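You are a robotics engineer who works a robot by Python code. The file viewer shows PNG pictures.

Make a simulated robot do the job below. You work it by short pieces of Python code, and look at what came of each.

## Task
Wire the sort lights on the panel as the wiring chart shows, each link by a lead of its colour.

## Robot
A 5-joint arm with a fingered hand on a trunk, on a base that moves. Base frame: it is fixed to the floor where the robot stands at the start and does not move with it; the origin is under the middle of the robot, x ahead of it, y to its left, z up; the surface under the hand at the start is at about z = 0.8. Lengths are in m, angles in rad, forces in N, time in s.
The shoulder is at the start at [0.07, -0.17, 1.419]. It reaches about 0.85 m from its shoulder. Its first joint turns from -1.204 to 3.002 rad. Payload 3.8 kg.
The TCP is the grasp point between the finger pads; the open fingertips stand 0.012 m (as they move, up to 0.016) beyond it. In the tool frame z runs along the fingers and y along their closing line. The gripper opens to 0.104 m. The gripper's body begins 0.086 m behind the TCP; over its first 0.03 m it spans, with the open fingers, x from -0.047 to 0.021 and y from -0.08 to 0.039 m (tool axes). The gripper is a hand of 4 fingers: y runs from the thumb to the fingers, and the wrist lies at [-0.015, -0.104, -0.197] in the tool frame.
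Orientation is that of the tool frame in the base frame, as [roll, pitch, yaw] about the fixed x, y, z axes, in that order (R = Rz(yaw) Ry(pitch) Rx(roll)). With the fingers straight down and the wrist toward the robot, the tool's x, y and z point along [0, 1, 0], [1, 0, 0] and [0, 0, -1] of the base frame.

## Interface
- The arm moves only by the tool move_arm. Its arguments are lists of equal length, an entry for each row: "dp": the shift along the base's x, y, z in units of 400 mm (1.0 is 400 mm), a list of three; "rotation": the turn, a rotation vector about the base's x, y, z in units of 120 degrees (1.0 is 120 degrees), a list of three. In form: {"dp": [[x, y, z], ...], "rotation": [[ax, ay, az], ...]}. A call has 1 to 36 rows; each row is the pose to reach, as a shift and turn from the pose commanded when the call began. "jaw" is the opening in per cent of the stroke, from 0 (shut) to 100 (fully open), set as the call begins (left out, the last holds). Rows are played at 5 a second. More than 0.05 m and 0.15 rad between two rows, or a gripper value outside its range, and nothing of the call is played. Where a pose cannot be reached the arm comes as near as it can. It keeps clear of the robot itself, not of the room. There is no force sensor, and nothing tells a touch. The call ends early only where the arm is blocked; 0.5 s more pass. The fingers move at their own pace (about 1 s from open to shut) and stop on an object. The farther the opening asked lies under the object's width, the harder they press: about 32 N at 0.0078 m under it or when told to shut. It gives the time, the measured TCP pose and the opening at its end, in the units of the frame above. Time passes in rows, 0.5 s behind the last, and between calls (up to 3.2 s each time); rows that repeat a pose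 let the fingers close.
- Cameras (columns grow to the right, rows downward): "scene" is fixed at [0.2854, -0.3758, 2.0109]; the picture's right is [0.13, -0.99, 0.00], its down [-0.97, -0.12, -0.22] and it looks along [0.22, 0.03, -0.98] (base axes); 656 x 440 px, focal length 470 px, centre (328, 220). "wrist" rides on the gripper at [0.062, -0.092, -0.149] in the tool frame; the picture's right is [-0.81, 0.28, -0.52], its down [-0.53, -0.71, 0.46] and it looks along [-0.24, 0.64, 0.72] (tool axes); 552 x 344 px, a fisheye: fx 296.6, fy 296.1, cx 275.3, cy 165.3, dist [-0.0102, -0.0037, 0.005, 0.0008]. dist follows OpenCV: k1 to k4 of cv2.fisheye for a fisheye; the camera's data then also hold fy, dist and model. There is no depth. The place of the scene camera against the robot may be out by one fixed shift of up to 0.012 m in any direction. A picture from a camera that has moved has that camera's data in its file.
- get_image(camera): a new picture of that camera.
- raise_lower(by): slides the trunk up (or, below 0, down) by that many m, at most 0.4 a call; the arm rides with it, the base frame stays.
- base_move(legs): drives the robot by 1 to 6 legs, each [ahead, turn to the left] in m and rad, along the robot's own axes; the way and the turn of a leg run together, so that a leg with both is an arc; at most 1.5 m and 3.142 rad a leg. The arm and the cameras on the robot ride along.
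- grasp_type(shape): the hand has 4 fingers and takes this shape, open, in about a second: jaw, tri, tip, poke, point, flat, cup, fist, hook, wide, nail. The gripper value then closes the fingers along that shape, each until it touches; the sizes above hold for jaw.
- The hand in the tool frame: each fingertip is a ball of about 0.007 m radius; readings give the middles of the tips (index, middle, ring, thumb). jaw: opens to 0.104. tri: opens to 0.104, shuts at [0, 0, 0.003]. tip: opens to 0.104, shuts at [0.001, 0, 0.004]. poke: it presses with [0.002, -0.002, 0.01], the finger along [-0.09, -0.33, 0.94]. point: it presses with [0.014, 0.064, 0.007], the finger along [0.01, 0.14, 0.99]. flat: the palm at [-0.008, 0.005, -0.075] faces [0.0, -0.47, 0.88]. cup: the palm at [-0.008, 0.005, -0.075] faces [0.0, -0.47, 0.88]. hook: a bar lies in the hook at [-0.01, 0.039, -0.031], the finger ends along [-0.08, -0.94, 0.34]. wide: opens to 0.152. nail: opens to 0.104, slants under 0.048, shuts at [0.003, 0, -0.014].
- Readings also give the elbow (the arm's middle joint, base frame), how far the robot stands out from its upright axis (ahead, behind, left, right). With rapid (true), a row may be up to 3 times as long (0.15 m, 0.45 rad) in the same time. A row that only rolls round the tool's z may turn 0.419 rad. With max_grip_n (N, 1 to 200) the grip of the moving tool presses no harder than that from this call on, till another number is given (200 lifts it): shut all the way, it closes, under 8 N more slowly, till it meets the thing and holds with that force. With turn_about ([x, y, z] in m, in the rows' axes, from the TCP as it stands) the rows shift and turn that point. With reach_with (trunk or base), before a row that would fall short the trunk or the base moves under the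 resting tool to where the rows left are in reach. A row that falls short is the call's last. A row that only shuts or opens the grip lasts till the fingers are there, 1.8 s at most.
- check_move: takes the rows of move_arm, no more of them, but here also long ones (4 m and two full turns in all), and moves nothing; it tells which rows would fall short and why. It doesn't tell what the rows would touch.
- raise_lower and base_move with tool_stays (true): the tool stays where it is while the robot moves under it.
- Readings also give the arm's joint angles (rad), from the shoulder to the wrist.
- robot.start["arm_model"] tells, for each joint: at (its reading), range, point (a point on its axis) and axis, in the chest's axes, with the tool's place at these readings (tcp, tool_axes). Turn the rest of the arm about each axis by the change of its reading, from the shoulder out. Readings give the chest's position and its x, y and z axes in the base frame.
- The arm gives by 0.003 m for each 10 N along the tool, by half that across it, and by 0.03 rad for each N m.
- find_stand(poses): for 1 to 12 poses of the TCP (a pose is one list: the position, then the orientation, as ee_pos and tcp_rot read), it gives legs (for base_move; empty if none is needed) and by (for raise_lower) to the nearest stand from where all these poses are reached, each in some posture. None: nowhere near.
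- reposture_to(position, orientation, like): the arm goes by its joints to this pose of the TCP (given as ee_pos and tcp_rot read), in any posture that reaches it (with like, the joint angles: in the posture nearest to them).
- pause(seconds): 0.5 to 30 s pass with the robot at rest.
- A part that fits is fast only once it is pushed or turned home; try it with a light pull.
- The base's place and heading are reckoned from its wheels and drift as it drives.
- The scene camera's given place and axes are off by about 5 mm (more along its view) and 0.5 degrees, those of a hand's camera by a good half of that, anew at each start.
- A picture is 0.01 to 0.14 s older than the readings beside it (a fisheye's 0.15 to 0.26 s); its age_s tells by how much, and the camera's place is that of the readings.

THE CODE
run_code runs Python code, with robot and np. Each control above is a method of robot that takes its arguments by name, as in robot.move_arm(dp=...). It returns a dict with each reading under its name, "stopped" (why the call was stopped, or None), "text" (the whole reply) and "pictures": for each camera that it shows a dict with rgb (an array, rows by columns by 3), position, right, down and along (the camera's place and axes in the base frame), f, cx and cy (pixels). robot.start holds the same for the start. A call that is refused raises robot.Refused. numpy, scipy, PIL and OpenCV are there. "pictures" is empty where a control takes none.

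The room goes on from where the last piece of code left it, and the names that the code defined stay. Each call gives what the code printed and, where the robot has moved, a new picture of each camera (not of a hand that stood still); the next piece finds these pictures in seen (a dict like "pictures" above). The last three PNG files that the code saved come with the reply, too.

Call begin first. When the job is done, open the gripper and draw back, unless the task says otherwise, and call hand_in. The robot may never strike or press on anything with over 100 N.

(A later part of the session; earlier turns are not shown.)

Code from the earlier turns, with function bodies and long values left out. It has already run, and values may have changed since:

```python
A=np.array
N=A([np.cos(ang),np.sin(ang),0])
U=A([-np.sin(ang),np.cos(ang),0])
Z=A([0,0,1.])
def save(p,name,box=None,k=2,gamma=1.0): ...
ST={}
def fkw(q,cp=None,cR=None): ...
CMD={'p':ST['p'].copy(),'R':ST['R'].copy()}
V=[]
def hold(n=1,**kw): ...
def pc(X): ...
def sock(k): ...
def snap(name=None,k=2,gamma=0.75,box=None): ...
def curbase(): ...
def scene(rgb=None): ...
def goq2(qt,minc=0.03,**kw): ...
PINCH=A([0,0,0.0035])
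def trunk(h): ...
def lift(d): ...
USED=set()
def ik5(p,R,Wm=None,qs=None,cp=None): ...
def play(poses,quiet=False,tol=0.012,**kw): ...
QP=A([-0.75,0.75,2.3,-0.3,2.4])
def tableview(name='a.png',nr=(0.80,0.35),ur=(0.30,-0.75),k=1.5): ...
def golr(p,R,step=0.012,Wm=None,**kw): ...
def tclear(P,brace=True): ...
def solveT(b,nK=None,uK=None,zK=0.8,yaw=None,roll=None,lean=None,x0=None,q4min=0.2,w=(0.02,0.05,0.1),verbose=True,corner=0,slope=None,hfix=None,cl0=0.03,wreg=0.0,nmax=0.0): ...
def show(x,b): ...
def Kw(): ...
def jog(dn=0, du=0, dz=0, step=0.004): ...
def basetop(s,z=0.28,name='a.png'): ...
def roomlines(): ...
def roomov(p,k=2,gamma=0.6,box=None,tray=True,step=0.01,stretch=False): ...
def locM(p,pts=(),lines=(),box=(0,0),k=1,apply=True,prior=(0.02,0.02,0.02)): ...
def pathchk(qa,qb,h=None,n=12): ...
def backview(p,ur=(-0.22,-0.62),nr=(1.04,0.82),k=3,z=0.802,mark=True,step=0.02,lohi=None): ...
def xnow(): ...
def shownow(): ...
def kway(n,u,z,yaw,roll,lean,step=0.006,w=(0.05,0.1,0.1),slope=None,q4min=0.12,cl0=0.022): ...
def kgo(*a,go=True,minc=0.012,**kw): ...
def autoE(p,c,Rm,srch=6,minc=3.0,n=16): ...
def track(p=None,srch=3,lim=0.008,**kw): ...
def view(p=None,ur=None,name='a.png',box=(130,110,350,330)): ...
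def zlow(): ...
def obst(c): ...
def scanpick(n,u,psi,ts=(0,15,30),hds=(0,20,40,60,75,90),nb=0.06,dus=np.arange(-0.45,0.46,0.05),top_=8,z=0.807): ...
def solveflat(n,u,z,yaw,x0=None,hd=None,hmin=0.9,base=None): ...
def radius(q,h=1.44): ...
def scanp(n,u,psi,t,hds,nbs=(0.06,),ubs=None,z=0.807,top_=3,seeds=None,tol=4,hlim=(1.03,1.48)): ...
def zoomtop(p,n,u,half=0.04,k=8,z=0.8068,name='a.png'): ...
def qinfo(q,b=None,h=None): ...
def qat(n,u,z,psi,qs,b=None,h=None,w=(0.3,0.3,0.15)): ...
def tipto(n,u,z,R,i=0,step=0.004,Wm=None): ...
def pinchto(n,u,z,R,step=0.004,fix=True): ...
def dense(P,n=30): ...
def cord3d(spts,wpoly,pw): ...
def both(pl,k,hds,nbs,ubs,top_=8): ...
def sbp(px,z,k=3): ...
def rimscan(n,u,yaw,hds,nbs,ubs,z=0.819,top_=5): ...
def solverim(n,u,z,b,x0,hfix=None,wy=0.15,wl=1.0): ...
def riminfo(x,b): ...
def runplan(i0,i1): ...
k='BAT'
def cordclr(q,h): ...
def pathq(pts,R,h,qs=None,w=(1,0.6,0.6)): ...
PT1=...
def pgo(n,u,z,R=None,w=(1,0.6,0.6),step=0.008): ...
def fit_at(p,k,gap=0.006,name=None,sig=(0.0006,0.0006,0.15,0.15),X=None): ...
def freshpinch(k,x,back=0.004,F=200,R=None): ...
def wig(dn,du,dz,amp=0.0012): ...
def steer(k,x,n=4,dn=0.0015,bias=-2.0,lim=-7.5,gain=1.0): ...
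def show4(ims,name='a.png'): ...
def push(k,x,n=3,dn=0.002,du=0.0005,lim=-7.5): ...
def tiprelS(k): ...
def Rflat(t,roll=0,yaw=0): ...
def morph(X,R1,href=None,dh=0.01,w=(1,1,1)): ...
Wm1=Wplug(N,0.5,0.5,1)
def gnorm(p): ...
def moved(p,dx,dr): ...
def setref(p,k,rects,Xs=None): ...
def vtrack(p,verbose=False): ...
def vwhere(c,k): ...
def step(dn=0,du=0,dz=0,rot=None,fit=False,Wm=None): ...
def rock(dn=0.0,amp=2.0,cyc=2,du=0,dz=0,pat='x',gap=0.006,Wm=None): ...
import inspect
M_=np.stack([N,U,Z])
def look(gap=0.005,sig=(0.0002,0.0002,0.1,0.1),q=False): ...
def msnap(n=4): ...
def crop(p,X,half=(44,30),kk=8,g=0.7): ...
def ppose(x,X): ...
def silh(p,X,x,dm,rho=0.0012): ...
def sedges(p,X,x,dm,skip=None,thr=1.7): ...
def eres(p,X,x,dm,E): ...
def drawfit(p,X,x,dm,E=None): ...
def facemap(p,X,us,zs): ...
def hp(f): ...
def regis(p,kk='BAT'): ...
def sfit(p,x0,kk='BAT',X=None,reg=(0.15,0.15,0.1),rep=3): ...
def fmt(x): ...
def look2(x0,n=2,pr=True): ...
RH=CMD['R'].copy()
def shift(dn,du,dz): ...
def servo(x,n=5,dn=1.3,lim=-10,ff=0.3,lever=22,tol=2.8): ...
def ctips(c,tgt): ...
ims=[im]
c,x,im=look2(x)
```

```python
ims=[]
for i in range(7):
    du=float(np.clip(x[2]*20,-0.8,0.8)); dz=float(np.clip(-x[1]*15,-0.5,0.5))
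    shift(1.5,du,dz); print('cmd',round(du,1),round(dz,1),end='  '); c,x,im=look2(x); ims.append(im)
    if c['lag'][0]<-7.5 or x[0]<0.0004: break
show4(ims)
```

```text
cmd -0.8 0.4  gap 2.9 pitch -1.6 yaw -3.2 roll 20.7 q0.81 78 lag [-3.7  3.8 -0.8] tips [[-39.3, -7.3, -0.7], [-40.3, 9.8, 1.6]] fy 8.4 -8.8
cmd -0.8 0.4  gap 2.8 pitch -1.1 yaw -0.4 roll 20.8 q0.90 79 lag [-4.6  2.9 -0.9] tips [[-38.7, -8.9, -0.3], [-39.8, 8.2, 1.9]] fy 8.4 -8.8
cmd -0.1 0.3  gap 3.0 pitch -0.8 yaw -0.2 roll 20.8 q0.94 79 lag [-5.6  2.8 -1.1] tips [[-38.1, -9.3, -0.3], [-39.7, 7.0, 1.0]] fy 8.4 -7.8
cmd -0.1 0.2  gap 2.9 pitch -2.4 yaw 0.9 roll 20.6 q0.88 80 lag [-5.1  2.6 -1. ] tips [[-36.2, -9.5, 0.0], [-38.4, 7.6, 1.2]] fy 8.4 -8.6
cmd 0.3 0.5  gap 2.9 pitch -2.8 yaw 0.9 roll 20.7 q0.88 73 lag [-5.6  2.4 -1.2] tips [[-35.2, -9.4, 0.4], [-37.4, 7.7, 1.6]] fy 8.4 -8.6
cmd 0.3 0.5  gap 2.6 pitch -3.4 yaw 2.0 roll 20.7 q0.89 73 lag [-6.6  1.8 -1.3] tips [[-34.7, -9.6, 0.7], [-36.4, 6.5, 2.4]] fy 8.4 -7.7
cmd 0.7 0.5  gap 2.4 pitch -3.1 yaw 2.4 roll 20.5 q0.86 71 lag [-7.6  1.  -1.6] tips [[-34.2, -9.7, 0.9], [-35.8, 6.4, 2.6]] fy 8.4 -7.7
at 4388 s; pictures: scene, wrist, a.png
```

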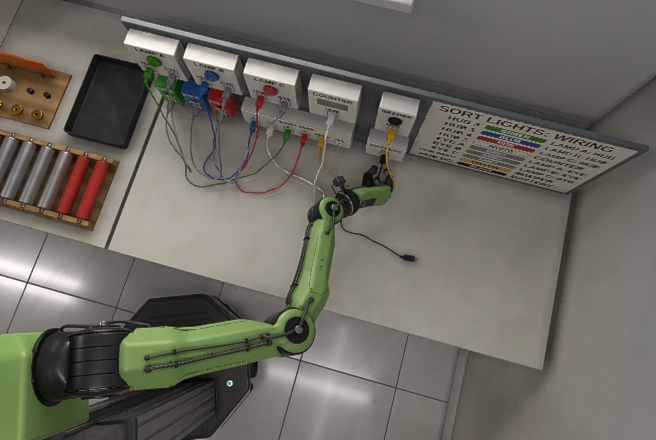

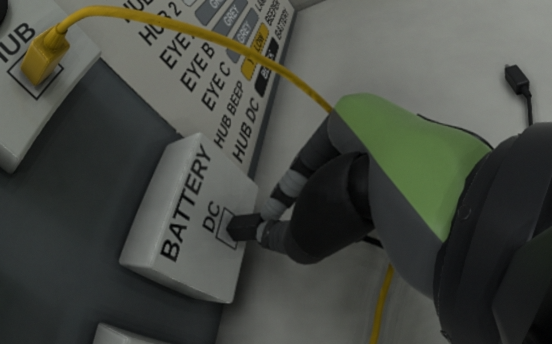

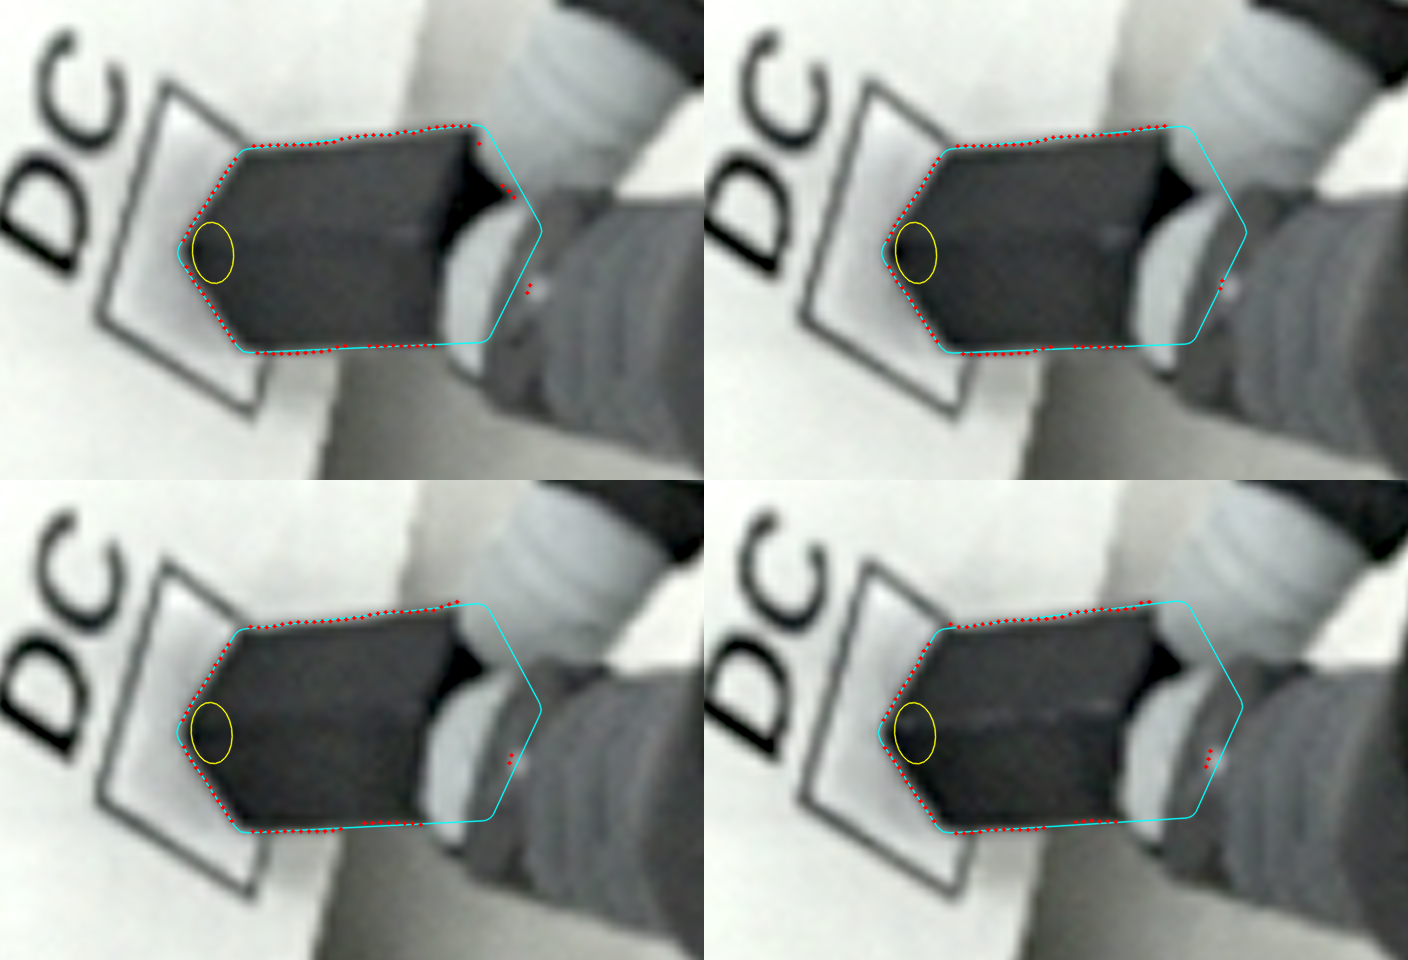

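```python
def circ(dn,du,dz,amp=2.0,cyc=1):
    p1=CMD['p']+(dn*N+du*U+dz*Z)*1e-3; q=ST['q']; P=[]
    for uu,zz in [(0,0)]+[(np.cos(t_),np.sin(t_)) for t_ in np.arange(8*cyc)*np.pi/4]+[(0,0),(0,0)]:
        x_=p1+amp*1e-3*(uu*U+zz*Z); q=ik5(x_,RH,Wm1,q); P.append((x_,fkw(q)[1]))
    return play(P,tol=0.025)
ims=[]
for i in range(4):
    circ(1.3,0.3,0,amp=1.8); c,x,im=look2(x); ims.append(im)
    if c['lag'][0]<-11 or x[0]<0.0004: break
show4(ims)
```

```text
gap 5.2 pitch 1.7 yaw -2.8 roll 18.4 q0.84 37 lag [-7.   1.6 -0.4] tips [[-31.2, -7.2, 2.2], [-34.0, 7.2, 3.9]] fy 6.7 -7.7
gap 4.6 pitch 0.9 yaw -1.7 roll 17.2 q0.88 34 lag [-8.   1.2  0. ] tips [[-32.7, -8.1, 2.2], [-33.3, 8.4, 3.9]] fy 7.7 -8.8
gap 3.8 pitch 0.8 yaw -1.8 roll 16.5 q0.79 39 lag [-9.2  1.1  0.1] tips [[-32.6, -8.0, 2.3], [-32.7, 7.3, 4.6]] fy 7.7 -7.7
gap 4.5 pitch 2.1 yaw -1.7 roll 19.3 q0.97 34 lag [-10.3   0.5   0.3] tips [[-32.4, -8.2, 2.5], [-32.4, 8.0, 4.5]] fy 7.7 -8.6
at 4398 s; pictures: scene, wrist, a.png
```

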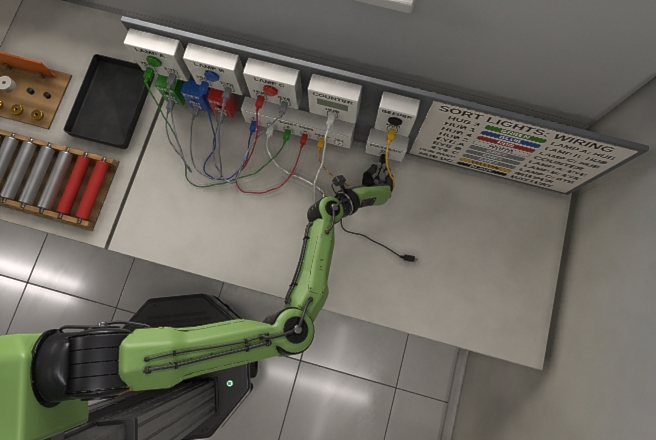

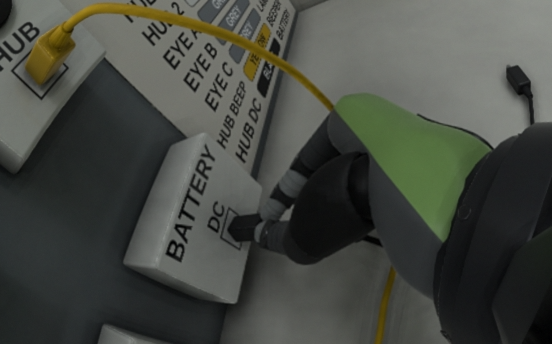

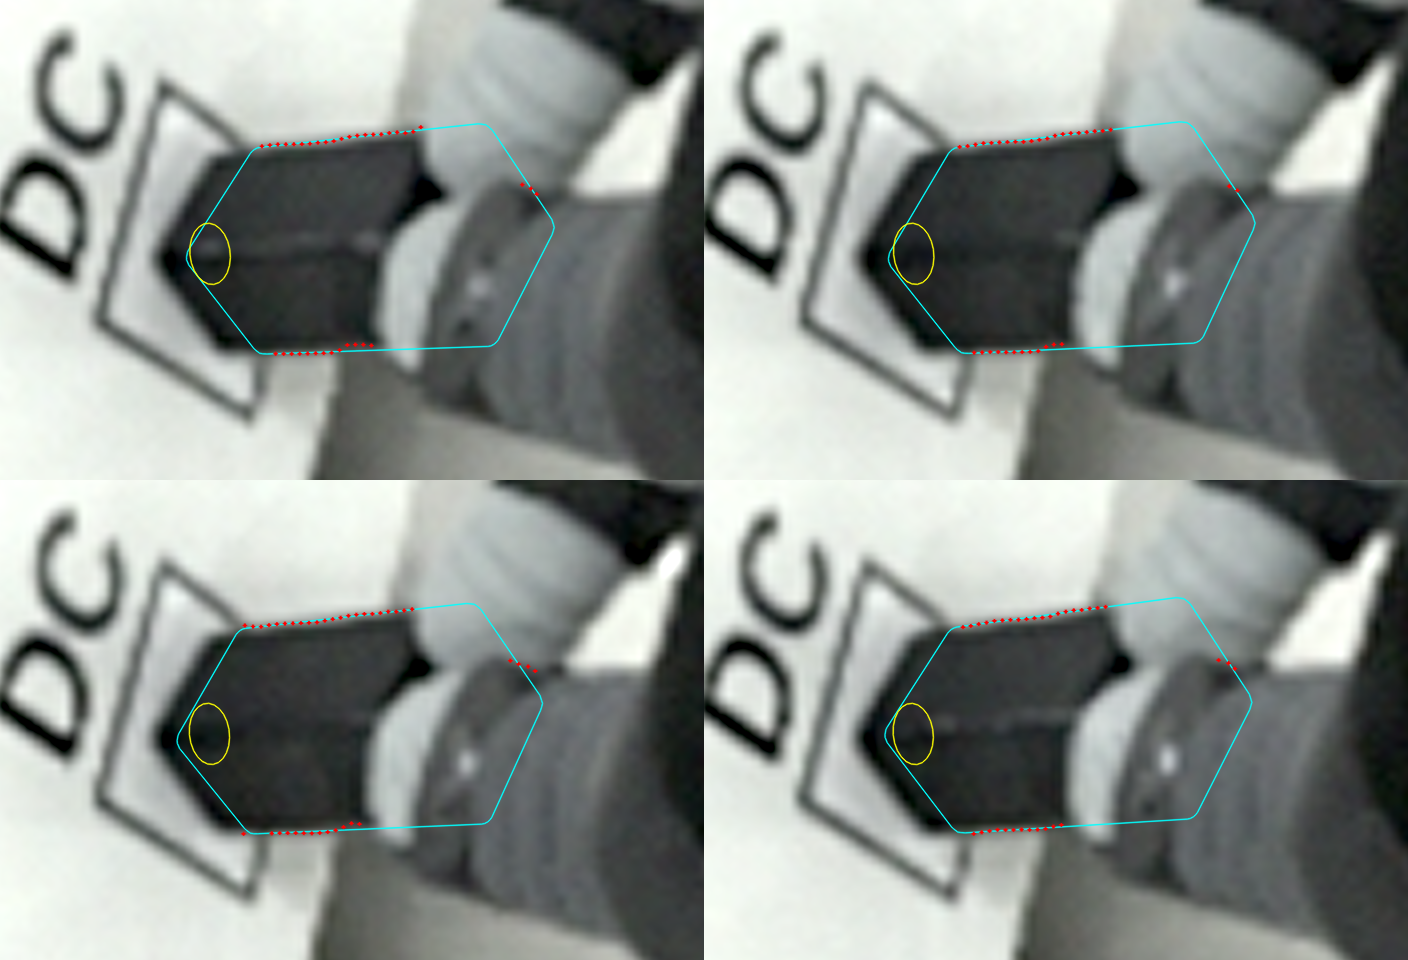

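```python
x=A([0.0,0,0,0.35]); c,x,im=look2(x); ims=[im]
shift(-4,0,0); shift(-4,-1,0); hold(4,jaw=28); shift(-3,0,0); c,x,im=look2(x,3); ims.append(im); show4(ims)
```

```text
gap -0.0 pitch -0.1 yaw -0.1 roll 17.6 q0.98 64 lag [-10.3   0.5   0.3] tips [[-32.4, -8.2, 2.5], [-32.3, 7.9, 4.5]] fy 7.7 -8.6
gap 0.1 pitch 0.7 yaw 0.5 roll 17.3 q0.93 86 lag [-0.6  2.8 -0. ] tips [[-32.7, -21.6, -1.2], [-31.9, 22.3, 6.2]] fy 22.7 -21.8
at 4401 s; pictures: scene, wrist, a.png
```

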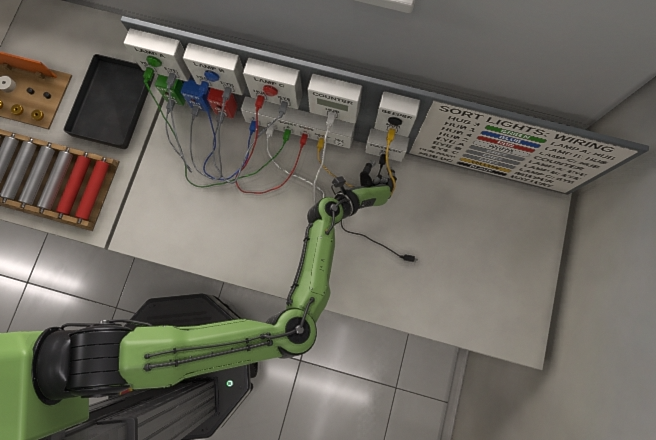

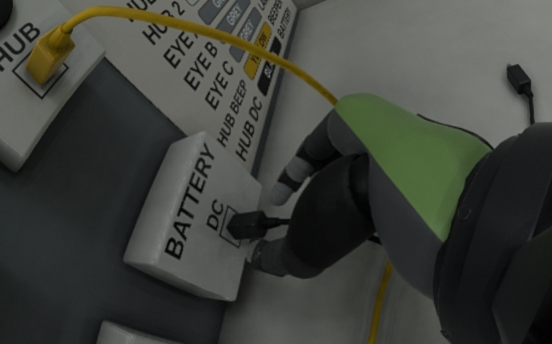

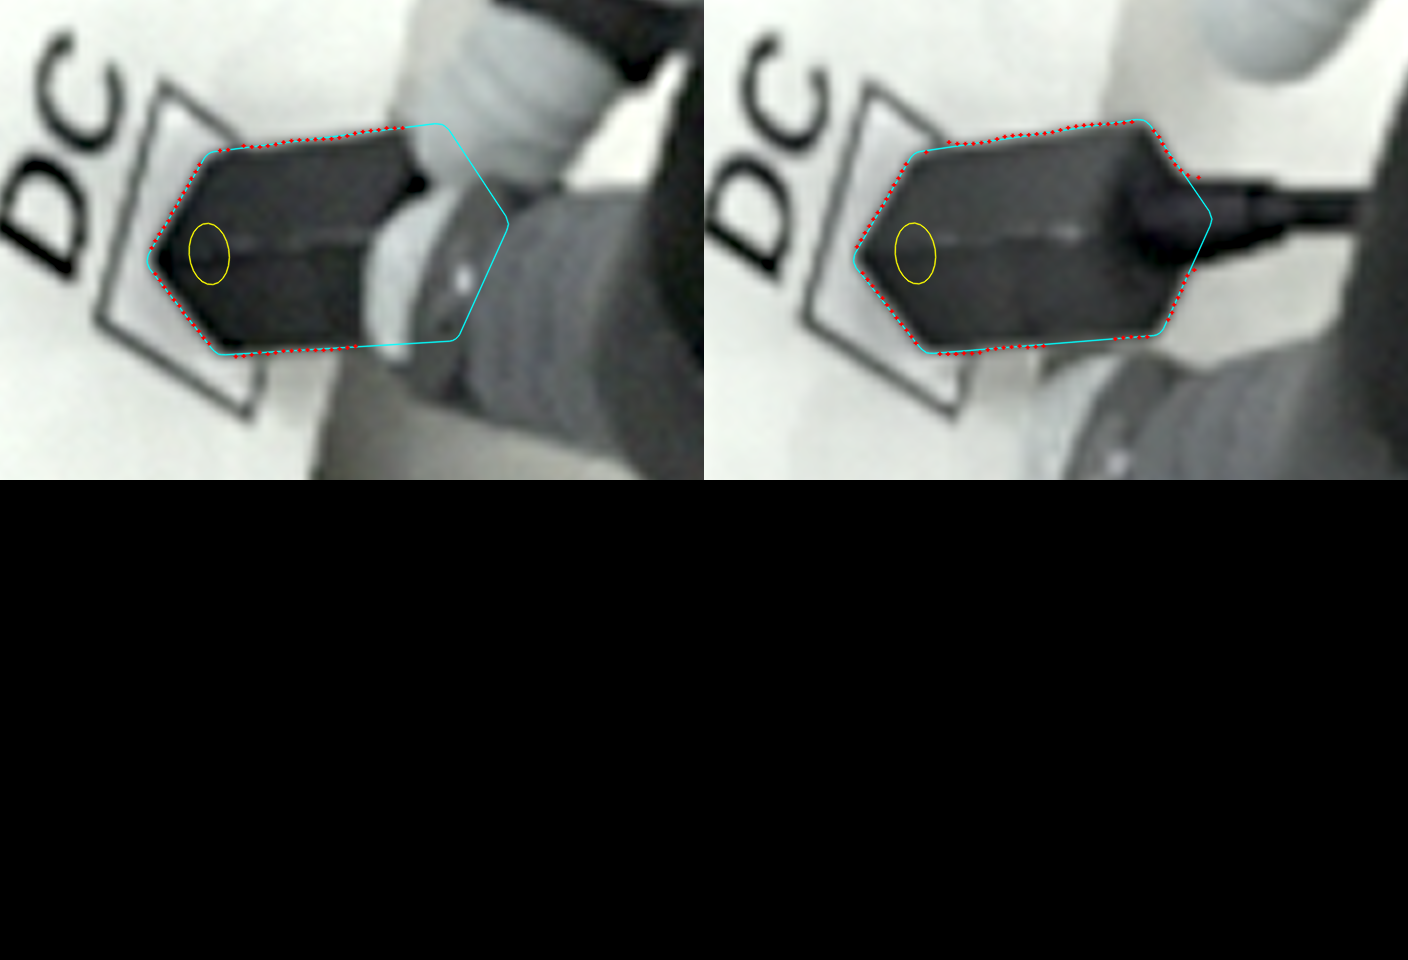

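```python
ctips(c,[-35.5,0,0]); c,x,im=look2(x); ims=[]
hold(6,jaw=0,max_grip_n=3); c,x,im=look2(x); ims.append(im)
shift(-2,0,0); c,x,im=look2(x); ims.append(im)
shift(-2,0,0); c,x,im=look2(x); ims.append(im)
hold(4,jaw=28); c,x,im=look2(x,3); ims.append(im); show4(ims)
```

```text
gap 0.0 pitch 0.4 yaw 0.9 roll 17.7 q0.92 87 lag [-0.9  2.8 -0.9] tips [[-36.1, -22.0, -4.7], [-35.4, 21.9, 2.8]] fy 22.7 -21.8
gap 0.1 pitch 0.6 yaw -2.3 roll 17.6 q0.80 76 lag [-1.7  2.  -0.8] tips [[-35.7, -7.3, -1.1], [-37.7, 10.0, 0.9]] fy 6.8 -10.5
gap 0.0 pitch 0.1 yaw -3.0 roll 17.7 q0.81 73 lag [ 0.1  2.4 -0.9] tips [[-35.9, -6.8, -1.2], [-37.9, 10.5, 0.9]] fy 6.8 -10.5
gap 0.2 pitch -0.8 yaw -4.8 roll 16.6 q0.64 76 lag [ 1.3  3.7 -0.5] tips [[-36.7, -5.5, -0.9], [-38.7, 11.7, 1.2]] fy 6.8 -10.5
gap 0.1 pitch -0.1 yaw -4.1 roll 16.4 q0.91 85 lag [-0.6  3.6 -0.2] tips [[-41.3, -19.6, -2.2], [-40.3, 24.1, 4.3]] fy 20.9 -23.2
at 4407 s; pictures: scene, wrist, a.png
```

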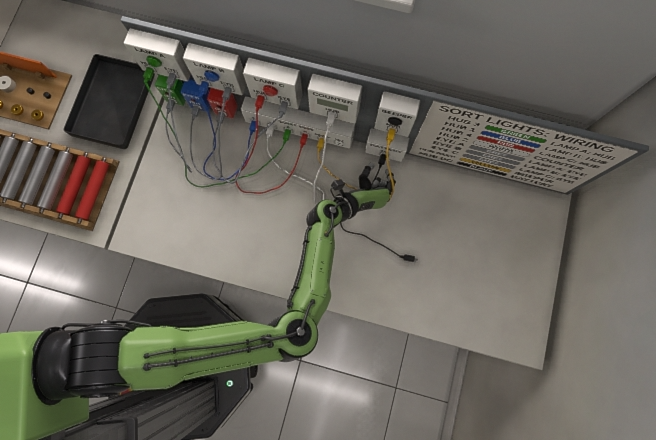

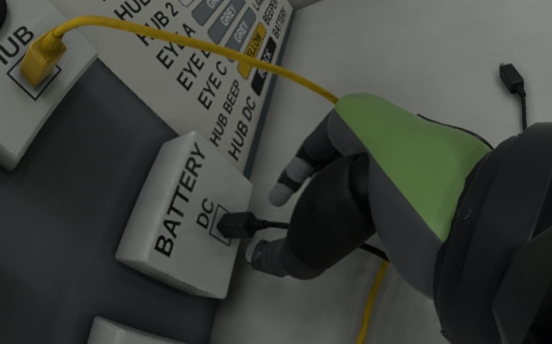

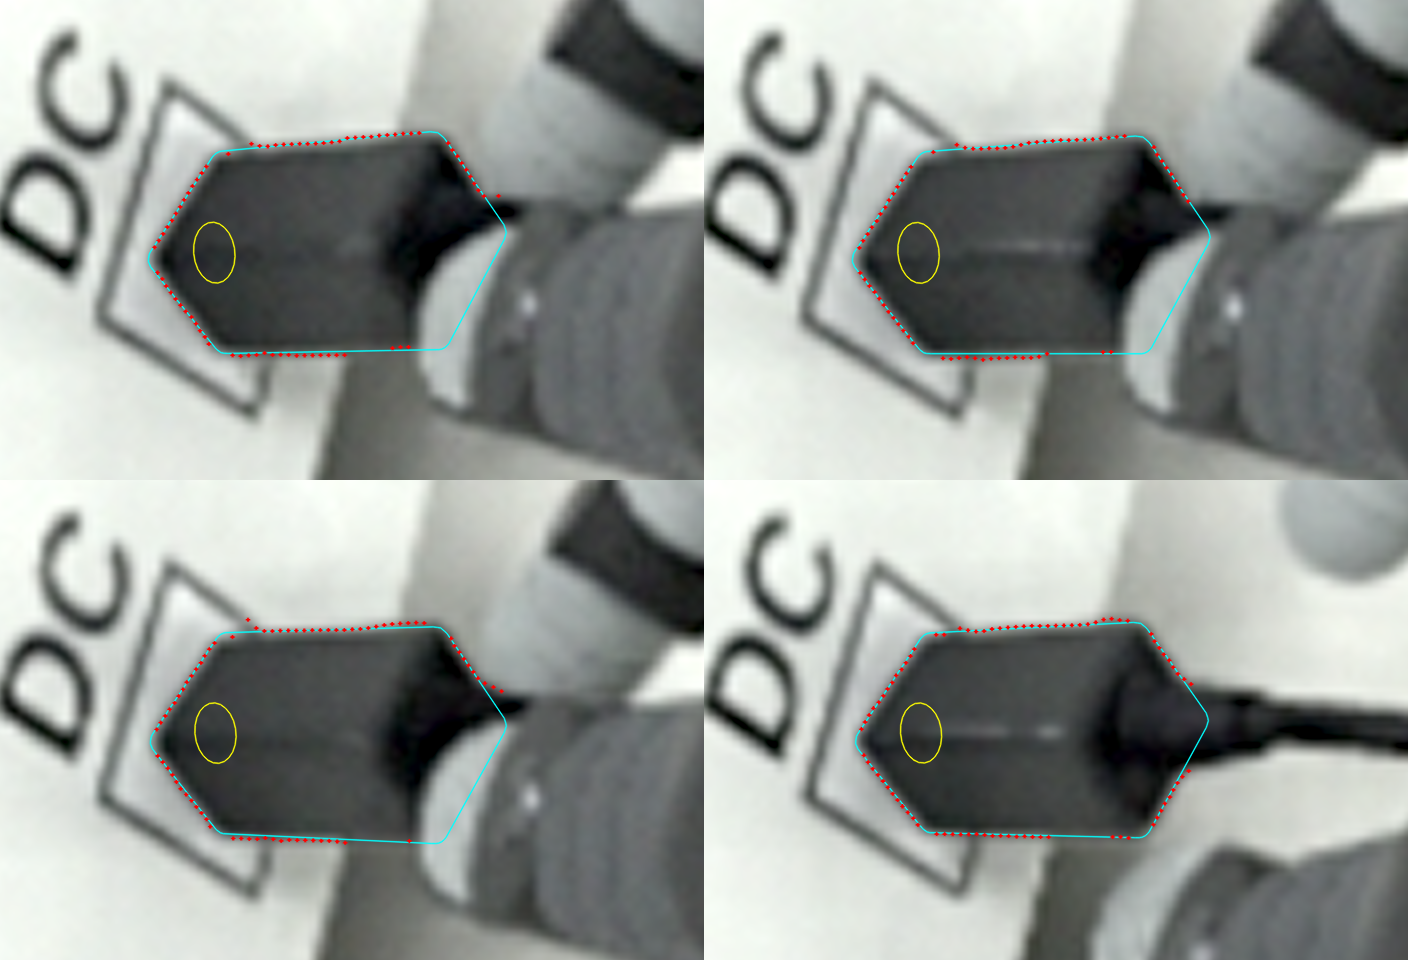

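```python
ctips(c,[-35,0.5,0]); hold(5,jaw=0,max_grip_n=6); c,x,im=look2(x); ims=[]
for i in range(5):
    du=float(np.clip(x[2]*25,-1.5,1.0)); shift(1.8,du,0); c,x,im=look2(x); ims.append(im)
    if c['lag'][0]<-6.5: break
shift(c['lag'][0]+1.5,0,0); hold(4,jaw=28); shift(-3,0,0); c,x,im=look2(x,3); ims.append(im); show4(ims)
```

```text
gap 0.2 pitch 0.2 yaw -5.0 roll 16.9 q0.62 81 lag [-1.4  3.1 -0.6] tips [[-34.2, -5.1, 0.3], [-34.1, 12.0, -0.5]] fy 3.7 -13.1
gap 0.3 pitch 0.2 yaw -2.0 roll 16.5 q0.72 83 lag [-2.8  3.  -1. ] tips [[-32.8, -8.4, -0.7], [-35.2, 10.6, -0.1]] fy 5.5 -13.3
gap 0.4 pitch 1.3 yaw -1.1 roll 16.0 q0.86 81 lag [-4.2  2.9 -0.7] tips [[-32.8, -8.3, -1.5], [-33.1, 9.1, -1.2]] fy 4.5 -12.7
gap 0.3 pitch 0.7 yaw 0.2 roll 15.2 q0.81 85 lag [-5.5  2.8 -1. ] tips [[-32.3, -8.8, -1.7], [-33.1, 8.2, -1.5]] fy 4.5 -12.4
gap 0.1 pitch 0.5 yaw 0.9 roll 14.2 q0.84 80 lag [-6.6  2.5 -0.9] tips [[-31.6, -9.1, -1.6], [-32.4, 8.0, -1.3]] fy 4.5 -12.4
gap -0.1 pitch 0.5 yaw -0.4 roll 12.8 q0.81 94 lag [-1.2  3.7  0.7] tips [[-35.9, -23.9, -3.9], [-35.5, 19.0, 3.9]] fy 21.0 -22.5
at 4416 s; pictures: scene, wrist, a.png
```

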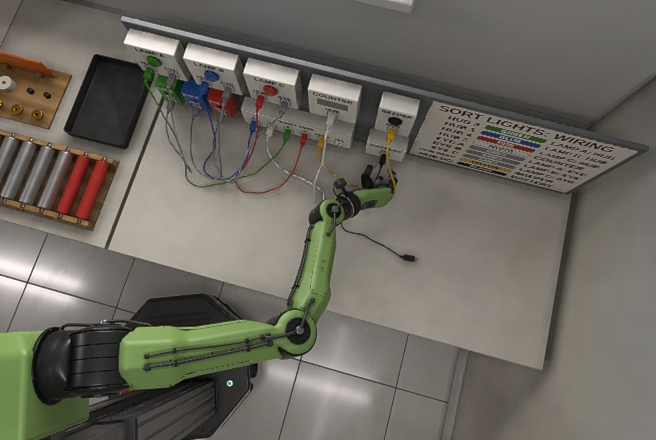

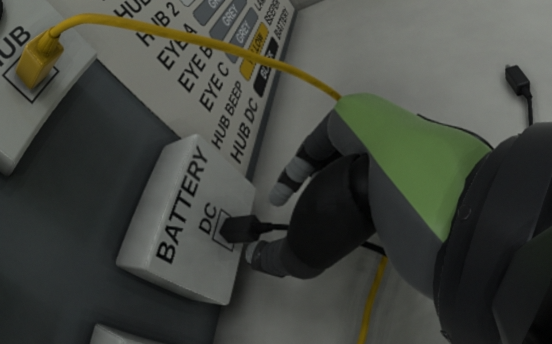

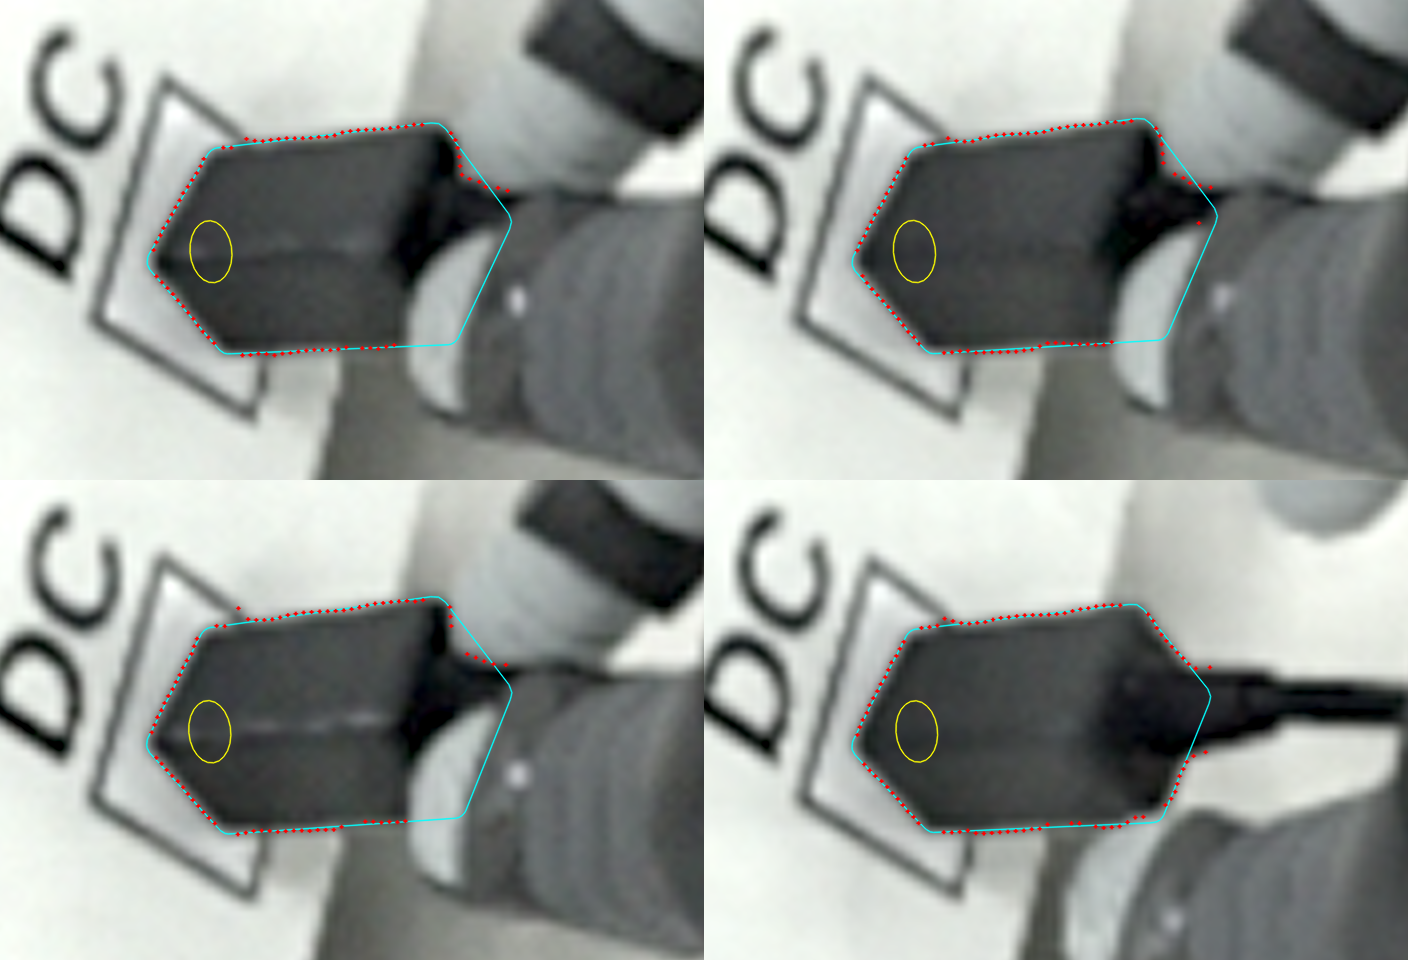

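```python
USED.add('BAT'); print(PT1)
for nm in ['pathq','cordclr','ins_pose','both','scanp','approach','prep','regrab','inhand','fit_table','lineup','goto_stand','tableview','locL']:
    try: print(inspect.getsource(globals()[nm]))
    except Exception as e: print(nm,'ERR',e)
```

```text
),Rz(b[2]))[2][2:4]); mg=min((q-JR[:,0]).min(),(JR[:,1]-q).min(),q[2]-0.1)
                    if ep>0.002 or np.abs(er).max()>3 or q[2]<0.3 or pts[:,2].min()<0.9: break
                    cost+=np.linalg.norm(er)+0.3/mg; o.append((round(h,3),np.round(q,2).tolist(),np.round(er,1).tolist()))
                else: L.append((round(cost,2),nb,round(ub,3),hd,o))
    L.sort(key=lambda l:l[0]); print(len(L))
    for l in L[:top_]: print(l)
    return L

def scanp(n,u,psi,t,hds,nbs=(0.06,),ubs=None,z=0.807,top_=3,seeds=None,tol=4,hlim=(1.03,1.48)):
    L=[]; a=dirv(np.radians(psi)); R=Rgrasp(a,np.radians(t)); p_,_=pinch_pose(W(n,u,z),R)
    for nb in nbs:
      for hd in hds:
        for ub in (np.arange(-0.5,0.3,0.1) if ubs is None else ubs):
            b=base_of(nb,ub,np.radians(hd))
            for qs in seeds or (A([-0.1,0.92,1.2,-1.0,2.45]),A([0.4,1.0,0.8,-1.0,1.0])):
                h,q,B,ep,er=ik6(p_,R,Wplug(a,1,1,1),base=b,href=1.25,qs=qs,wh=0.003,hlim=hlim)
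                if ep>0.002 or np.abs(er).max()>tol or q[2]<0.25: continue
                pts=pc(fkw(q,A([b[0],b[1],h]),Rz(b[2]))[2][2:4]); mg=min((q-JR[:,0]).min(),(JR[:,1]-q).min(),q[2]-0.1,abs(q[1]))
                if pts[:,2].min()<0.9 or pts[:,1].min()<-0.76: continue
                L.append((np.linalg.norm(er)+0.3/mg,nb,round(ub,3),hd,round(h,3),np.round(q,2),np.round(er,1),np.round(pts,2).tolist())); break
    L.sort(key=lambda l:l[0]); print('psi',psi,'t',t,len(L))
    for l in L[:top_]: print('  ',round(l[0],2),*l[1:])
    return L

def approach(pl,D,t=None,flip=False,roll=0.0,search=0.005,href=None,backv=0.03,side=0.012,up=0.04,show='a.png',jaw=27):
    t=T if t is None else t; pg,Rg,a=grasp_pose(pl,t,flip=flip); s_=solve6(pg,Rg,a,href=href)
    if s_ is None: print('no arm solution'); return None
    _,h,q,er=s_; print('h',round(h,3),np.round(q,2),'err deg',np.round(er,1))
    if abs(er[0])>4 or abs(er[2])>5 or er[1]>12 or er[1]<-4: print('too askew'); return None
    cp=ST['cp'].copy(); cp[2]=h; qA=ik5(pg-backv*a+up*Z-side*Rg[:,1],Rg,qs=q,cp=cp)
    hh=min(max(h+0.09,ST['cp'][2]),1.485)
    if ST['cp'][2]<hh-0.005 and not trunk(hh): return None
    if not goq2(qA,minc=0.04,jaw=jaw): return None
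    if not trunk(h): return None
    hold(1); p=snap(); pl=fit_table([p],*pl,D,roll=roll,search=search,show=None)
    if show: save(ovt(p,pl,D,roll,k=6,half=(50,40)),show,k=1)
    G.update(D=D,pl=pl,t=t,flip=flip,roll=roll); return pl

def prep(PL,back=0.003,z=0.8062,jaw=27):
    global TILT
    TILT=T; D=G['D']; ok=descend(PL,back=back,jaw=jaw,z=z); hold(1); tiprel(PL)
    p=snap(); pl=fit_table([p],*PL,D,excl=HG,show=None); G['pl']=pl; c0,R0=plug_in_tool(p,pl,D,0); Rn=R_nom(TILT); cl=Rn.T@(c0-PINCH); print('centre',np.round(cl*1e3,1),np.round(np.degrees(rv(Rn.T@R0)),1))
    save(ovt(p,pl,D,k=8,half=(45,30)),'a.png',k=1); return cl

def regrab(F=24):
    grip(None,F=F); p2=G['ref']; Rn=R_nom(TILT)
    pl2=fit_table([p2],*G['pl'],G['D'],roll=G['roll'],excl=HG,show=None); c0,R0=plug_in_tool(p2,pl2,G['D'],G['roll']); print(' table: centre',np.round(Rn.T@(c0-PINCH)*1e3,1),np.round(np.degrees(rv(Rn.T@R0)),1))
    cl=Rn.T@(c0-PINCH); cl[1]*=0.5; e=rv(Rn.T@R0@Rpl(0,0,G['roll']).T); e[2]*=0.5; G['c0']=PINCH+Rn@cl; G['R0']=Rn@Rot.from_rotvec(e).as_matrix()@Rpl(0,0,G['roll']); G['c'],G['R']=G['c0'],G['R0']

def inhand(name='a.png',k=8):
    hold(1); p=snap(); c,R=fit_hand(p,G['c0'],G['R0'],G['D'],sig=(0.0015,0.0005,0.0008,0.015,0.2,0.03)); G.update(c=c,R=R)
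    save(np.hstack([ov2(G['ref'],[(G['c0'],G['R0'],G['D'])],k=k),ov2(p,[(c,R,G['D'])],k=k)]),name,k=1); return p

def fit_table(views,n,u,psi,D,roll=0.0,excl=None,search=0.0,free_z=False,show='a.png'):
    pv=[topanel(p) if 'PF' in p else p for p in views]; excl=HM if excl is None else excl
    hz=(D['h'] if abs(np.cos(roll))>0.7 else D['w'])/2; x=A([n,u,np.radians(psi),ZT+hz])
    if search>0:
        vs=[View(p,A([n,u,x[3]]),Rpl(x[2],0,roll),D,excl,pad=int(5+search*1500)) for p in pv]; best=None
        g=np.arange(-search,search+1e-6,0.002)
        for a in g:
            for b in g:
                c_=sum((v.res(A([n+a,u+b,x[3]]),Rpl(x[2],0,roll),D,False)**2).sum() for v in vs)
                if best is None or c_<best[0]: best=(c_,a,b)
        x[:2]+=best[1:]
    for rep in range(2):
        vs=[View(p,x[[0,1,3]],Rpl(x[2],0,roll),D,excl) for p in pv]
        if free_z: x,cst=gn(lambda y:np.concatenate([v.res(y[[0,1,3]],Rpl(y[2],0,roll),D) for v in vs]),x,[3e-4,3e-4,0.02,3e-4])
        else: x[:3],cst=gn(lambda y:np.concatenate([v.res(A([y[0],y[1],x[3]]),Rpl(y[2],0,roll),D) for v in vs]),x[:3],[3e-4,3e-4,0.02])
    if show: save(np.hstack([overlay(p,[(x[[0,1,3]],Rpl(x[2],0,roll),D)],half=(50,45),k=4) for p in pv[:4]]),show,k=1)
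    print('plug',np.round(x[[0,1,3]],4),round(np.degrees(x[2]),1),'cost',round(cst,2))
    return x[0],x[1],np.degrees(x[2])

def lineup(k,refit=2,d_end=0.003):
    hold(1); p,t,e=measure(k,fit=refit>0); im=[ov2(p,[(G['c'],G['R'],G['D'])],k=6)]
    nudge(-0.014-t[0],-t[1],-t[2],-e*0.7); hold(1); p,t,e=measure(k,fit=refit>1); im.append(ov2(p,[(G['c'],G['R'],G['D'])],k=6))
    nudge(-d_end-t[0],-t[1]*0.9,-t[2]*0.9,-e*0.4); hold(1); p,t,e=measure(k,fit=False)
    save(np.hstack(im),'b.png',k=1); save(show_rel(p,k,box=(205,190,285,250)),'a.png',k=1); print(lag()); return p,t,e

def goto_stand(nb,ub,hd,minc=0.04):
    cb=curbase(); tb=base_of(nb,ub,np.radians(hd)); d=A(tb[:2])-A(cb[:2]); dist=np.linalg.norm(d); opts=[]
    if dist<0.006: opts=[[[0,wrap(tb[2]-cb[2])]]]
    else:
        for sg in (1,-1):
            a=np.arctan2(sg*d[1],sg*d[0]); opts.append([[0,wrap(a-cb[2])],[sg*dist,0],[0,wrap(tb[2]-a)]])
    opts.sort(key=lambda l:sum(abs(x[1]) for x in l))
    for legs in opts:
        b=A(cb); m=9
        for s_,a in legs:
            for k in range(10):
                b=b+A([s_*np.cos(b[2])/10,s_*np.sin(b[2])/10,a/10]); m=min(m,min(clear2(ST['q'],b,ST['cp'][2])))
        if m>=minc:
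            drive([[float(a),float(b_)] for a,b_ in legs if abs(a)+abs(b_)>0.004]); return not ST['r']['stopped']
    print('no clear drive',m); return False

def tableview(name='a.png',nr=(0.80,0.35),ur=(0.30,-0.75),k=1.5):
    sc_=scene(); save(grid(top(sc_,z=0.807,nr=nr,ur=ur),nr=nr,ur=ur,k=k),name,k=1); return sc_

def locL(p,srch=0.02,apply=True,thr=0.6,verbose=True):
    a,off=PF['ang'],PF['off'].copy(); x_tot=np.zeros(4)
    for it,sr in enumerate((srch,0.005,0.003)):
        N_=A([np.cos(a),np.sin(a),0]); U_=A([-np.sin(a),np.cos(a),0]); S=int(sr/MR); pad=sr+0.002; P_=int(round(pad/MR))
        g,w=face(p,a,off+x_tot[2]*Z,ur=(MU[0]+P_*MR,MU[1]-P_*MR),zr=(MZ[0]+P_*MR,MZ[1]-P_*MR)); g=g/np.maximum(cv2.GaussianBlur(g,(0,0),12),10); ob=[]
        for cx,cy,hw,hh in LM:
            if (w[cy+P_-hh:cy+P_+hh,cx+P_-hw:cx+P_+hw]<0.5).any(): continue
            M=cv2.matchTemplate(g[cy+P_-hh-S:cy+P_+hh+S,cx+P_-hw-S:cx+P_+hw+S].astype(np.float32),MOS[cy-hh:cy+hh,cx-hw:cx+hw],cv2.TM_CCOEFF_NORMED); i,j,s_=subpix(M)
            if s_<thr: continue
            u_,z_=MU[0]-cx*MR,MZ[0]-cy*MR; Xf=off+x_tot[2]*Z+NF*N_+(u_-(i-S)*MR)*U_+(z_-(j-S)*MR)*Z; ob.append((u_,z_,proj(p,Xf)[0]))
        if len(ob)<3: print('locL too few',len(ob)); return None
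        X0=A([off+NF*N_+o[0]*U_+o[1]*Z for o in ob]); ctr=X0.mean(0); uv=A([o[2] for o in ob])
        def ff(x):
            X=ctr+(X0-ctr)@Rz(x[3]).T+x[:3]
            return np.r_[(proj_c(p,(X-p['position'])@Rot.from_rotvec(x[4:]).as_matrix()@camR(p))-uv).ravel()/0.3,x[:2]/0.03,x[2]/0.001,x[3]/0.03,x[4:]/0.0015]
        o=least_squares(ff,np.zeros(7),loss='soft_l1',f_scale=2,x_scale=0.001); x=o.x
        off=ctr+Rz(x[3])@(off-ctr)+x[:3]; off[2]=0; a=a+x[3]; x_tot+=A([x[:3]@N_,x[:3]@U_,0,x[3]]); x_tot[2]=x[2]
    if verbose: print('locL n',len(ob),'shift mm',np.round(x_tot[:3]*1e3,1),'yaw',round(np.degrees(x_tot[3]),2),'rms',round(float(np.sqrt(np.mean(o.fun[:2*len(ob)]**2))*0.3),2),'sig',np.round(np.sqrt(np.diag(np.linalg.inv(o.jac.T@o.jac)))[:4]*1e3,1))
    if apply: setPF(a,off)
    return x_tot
at 4416 s; pictures: none, as the robot has not moved
```

```python
print(PT1)
print(pc(CMD['p']+CMD['R']@PINCH), curbase(), QP)
P1=CMD['p'].copy()
golr(P1+0.028*Z,RH,step=0.007,Wm=Wm1); golr(P1+0.028*Z+0.068*U,RH,step=0.008,Wm=Wm1); hold(1); p=snap(); save(p['rgb'],'a.png',k=2)
```

```text
[(0.53, -0.44, 0.87), (0.52, -0.3, 0.89), (0.58, -0.295, 0.89), (0.64, -0.295, 0.885), (0.68, -0.3, 0.875), (0.71, -0.32, 0.867), (0.722, -0.345, 0.862), (0.725, -0.368, 0.859), (0.755, -0.368, 0.858)]
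[[ 0.7441 -0.3752  0.8564]] (np.float64(0.0837), np.float64(0.1512), np.float64(0.3335459657096312)) [-0.75  0.75  2.3  -0.3   2.4 ]
at 4420 s; pictures: scene, wrist, a.png
```

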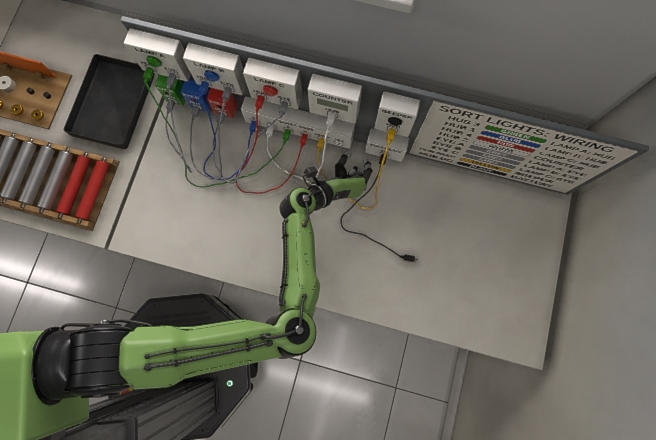

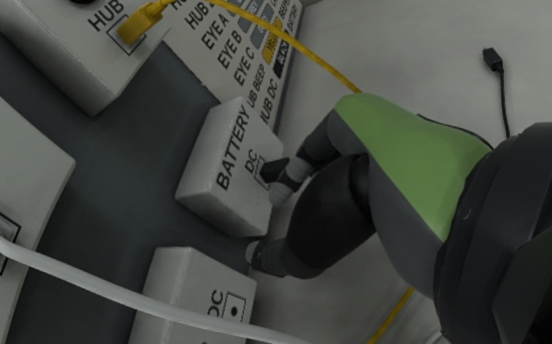

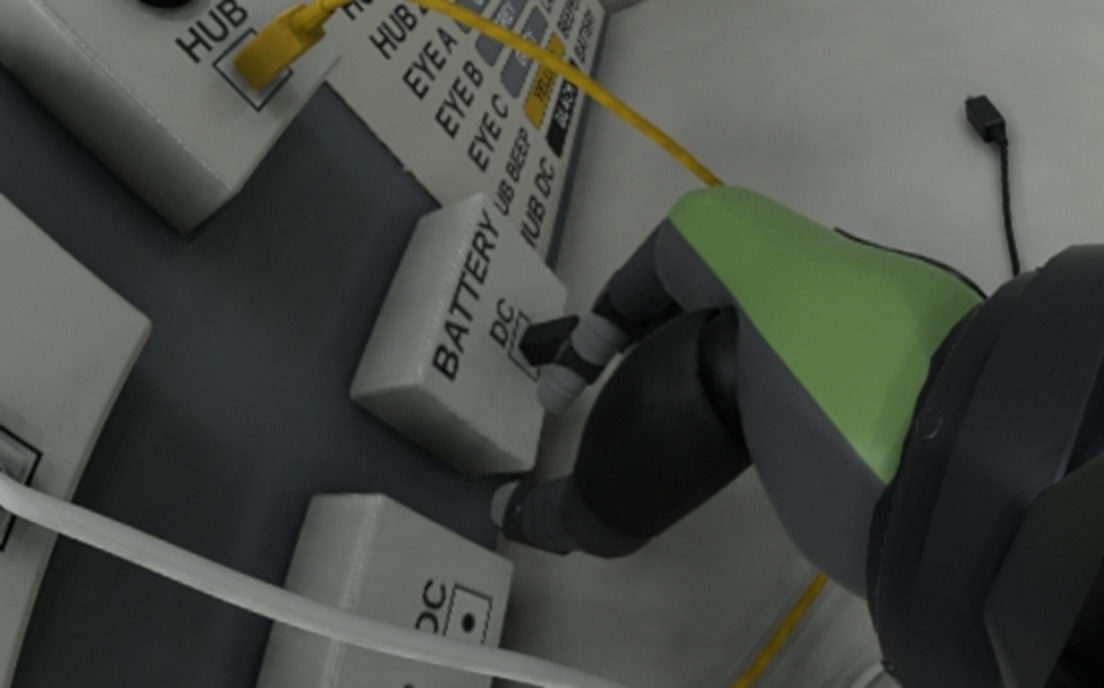

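```python
P2=CMD['p'].copy(); ims=[]
golr(P2-0.06*N+0.003*U,RH,step=0.01,Wm=Wm1,jaw=12); hold(1); ims.append(snap()['rgb']); s1=scene()['rgb']
golr(P2-0.12*N+0.003*U+0.005*Z,RH,step=0.01,Wm=Wm1); hold(1); ims.append(snap()['rgb']); s2=scene()['rgb']
save(np.hstack(ims),'a.png',k=1.3); save(np.hstack([s1[80:300,240:460],s2[80:300,240:460]]),'b.png',k=3); print(ST['q'],pc(ST['p']))
```

```text
[-0.545  1.34   1.941 -1.569  2.99 ] [[ 0.6184 -0.3001  0.889 ]]
at 4425 s; pictures: scene, wrist, a.png, b.png
```

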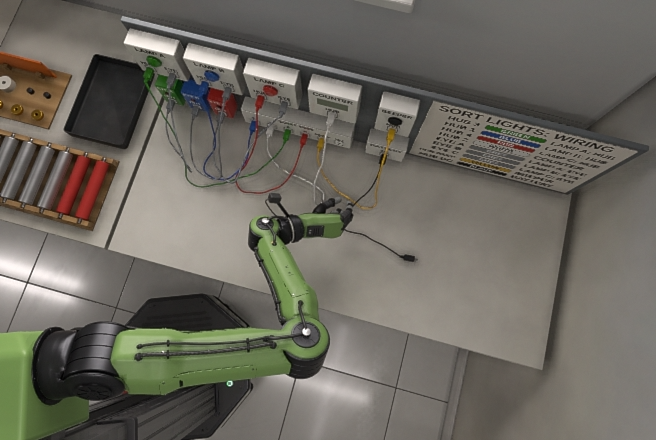

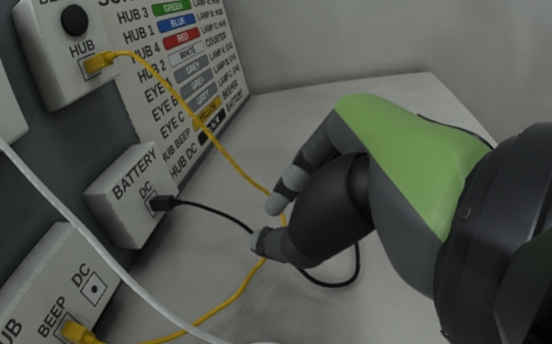

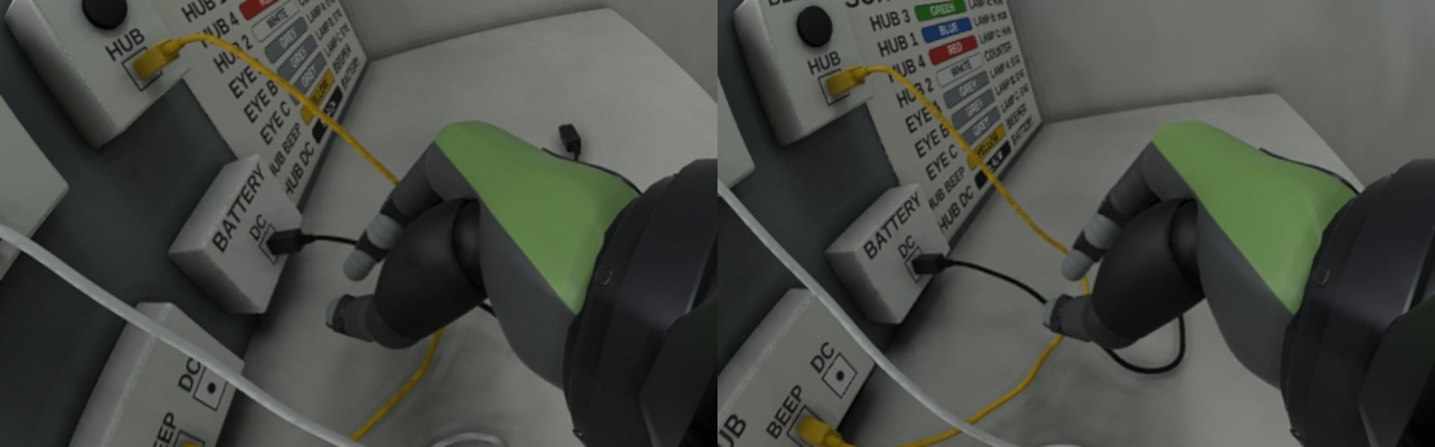

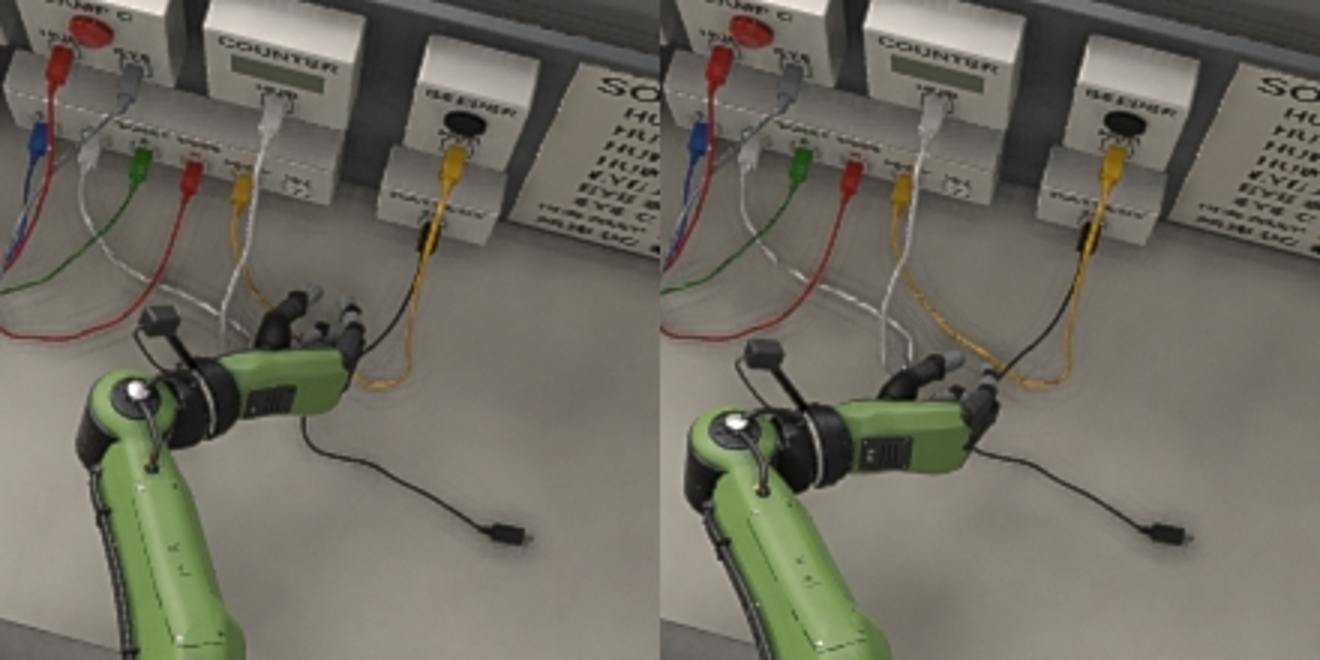

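```python
golr(CMD['p']-0.02*N+0.03*Z,CMD['R'],step=0.012,Wm=np.eye(3))
lift(0.2); print(pc(ST['p']),ST['cp'])
trunk(1.46); print(goq2(QP,minc=0.06)); print(ST['q'])
sc_=tableview('a.png',nr=(0.80,0.35),ur=(0.05,-0.70),k=2)
```

```text
[[ 0.6002 -0.3005  1.1186]] [0.0853 0.1507 1.3878]
True
[-0.757  0.745  2.307 -0.302  2.395]
at 4436 s; pictures: scene, wrist, a.png
```

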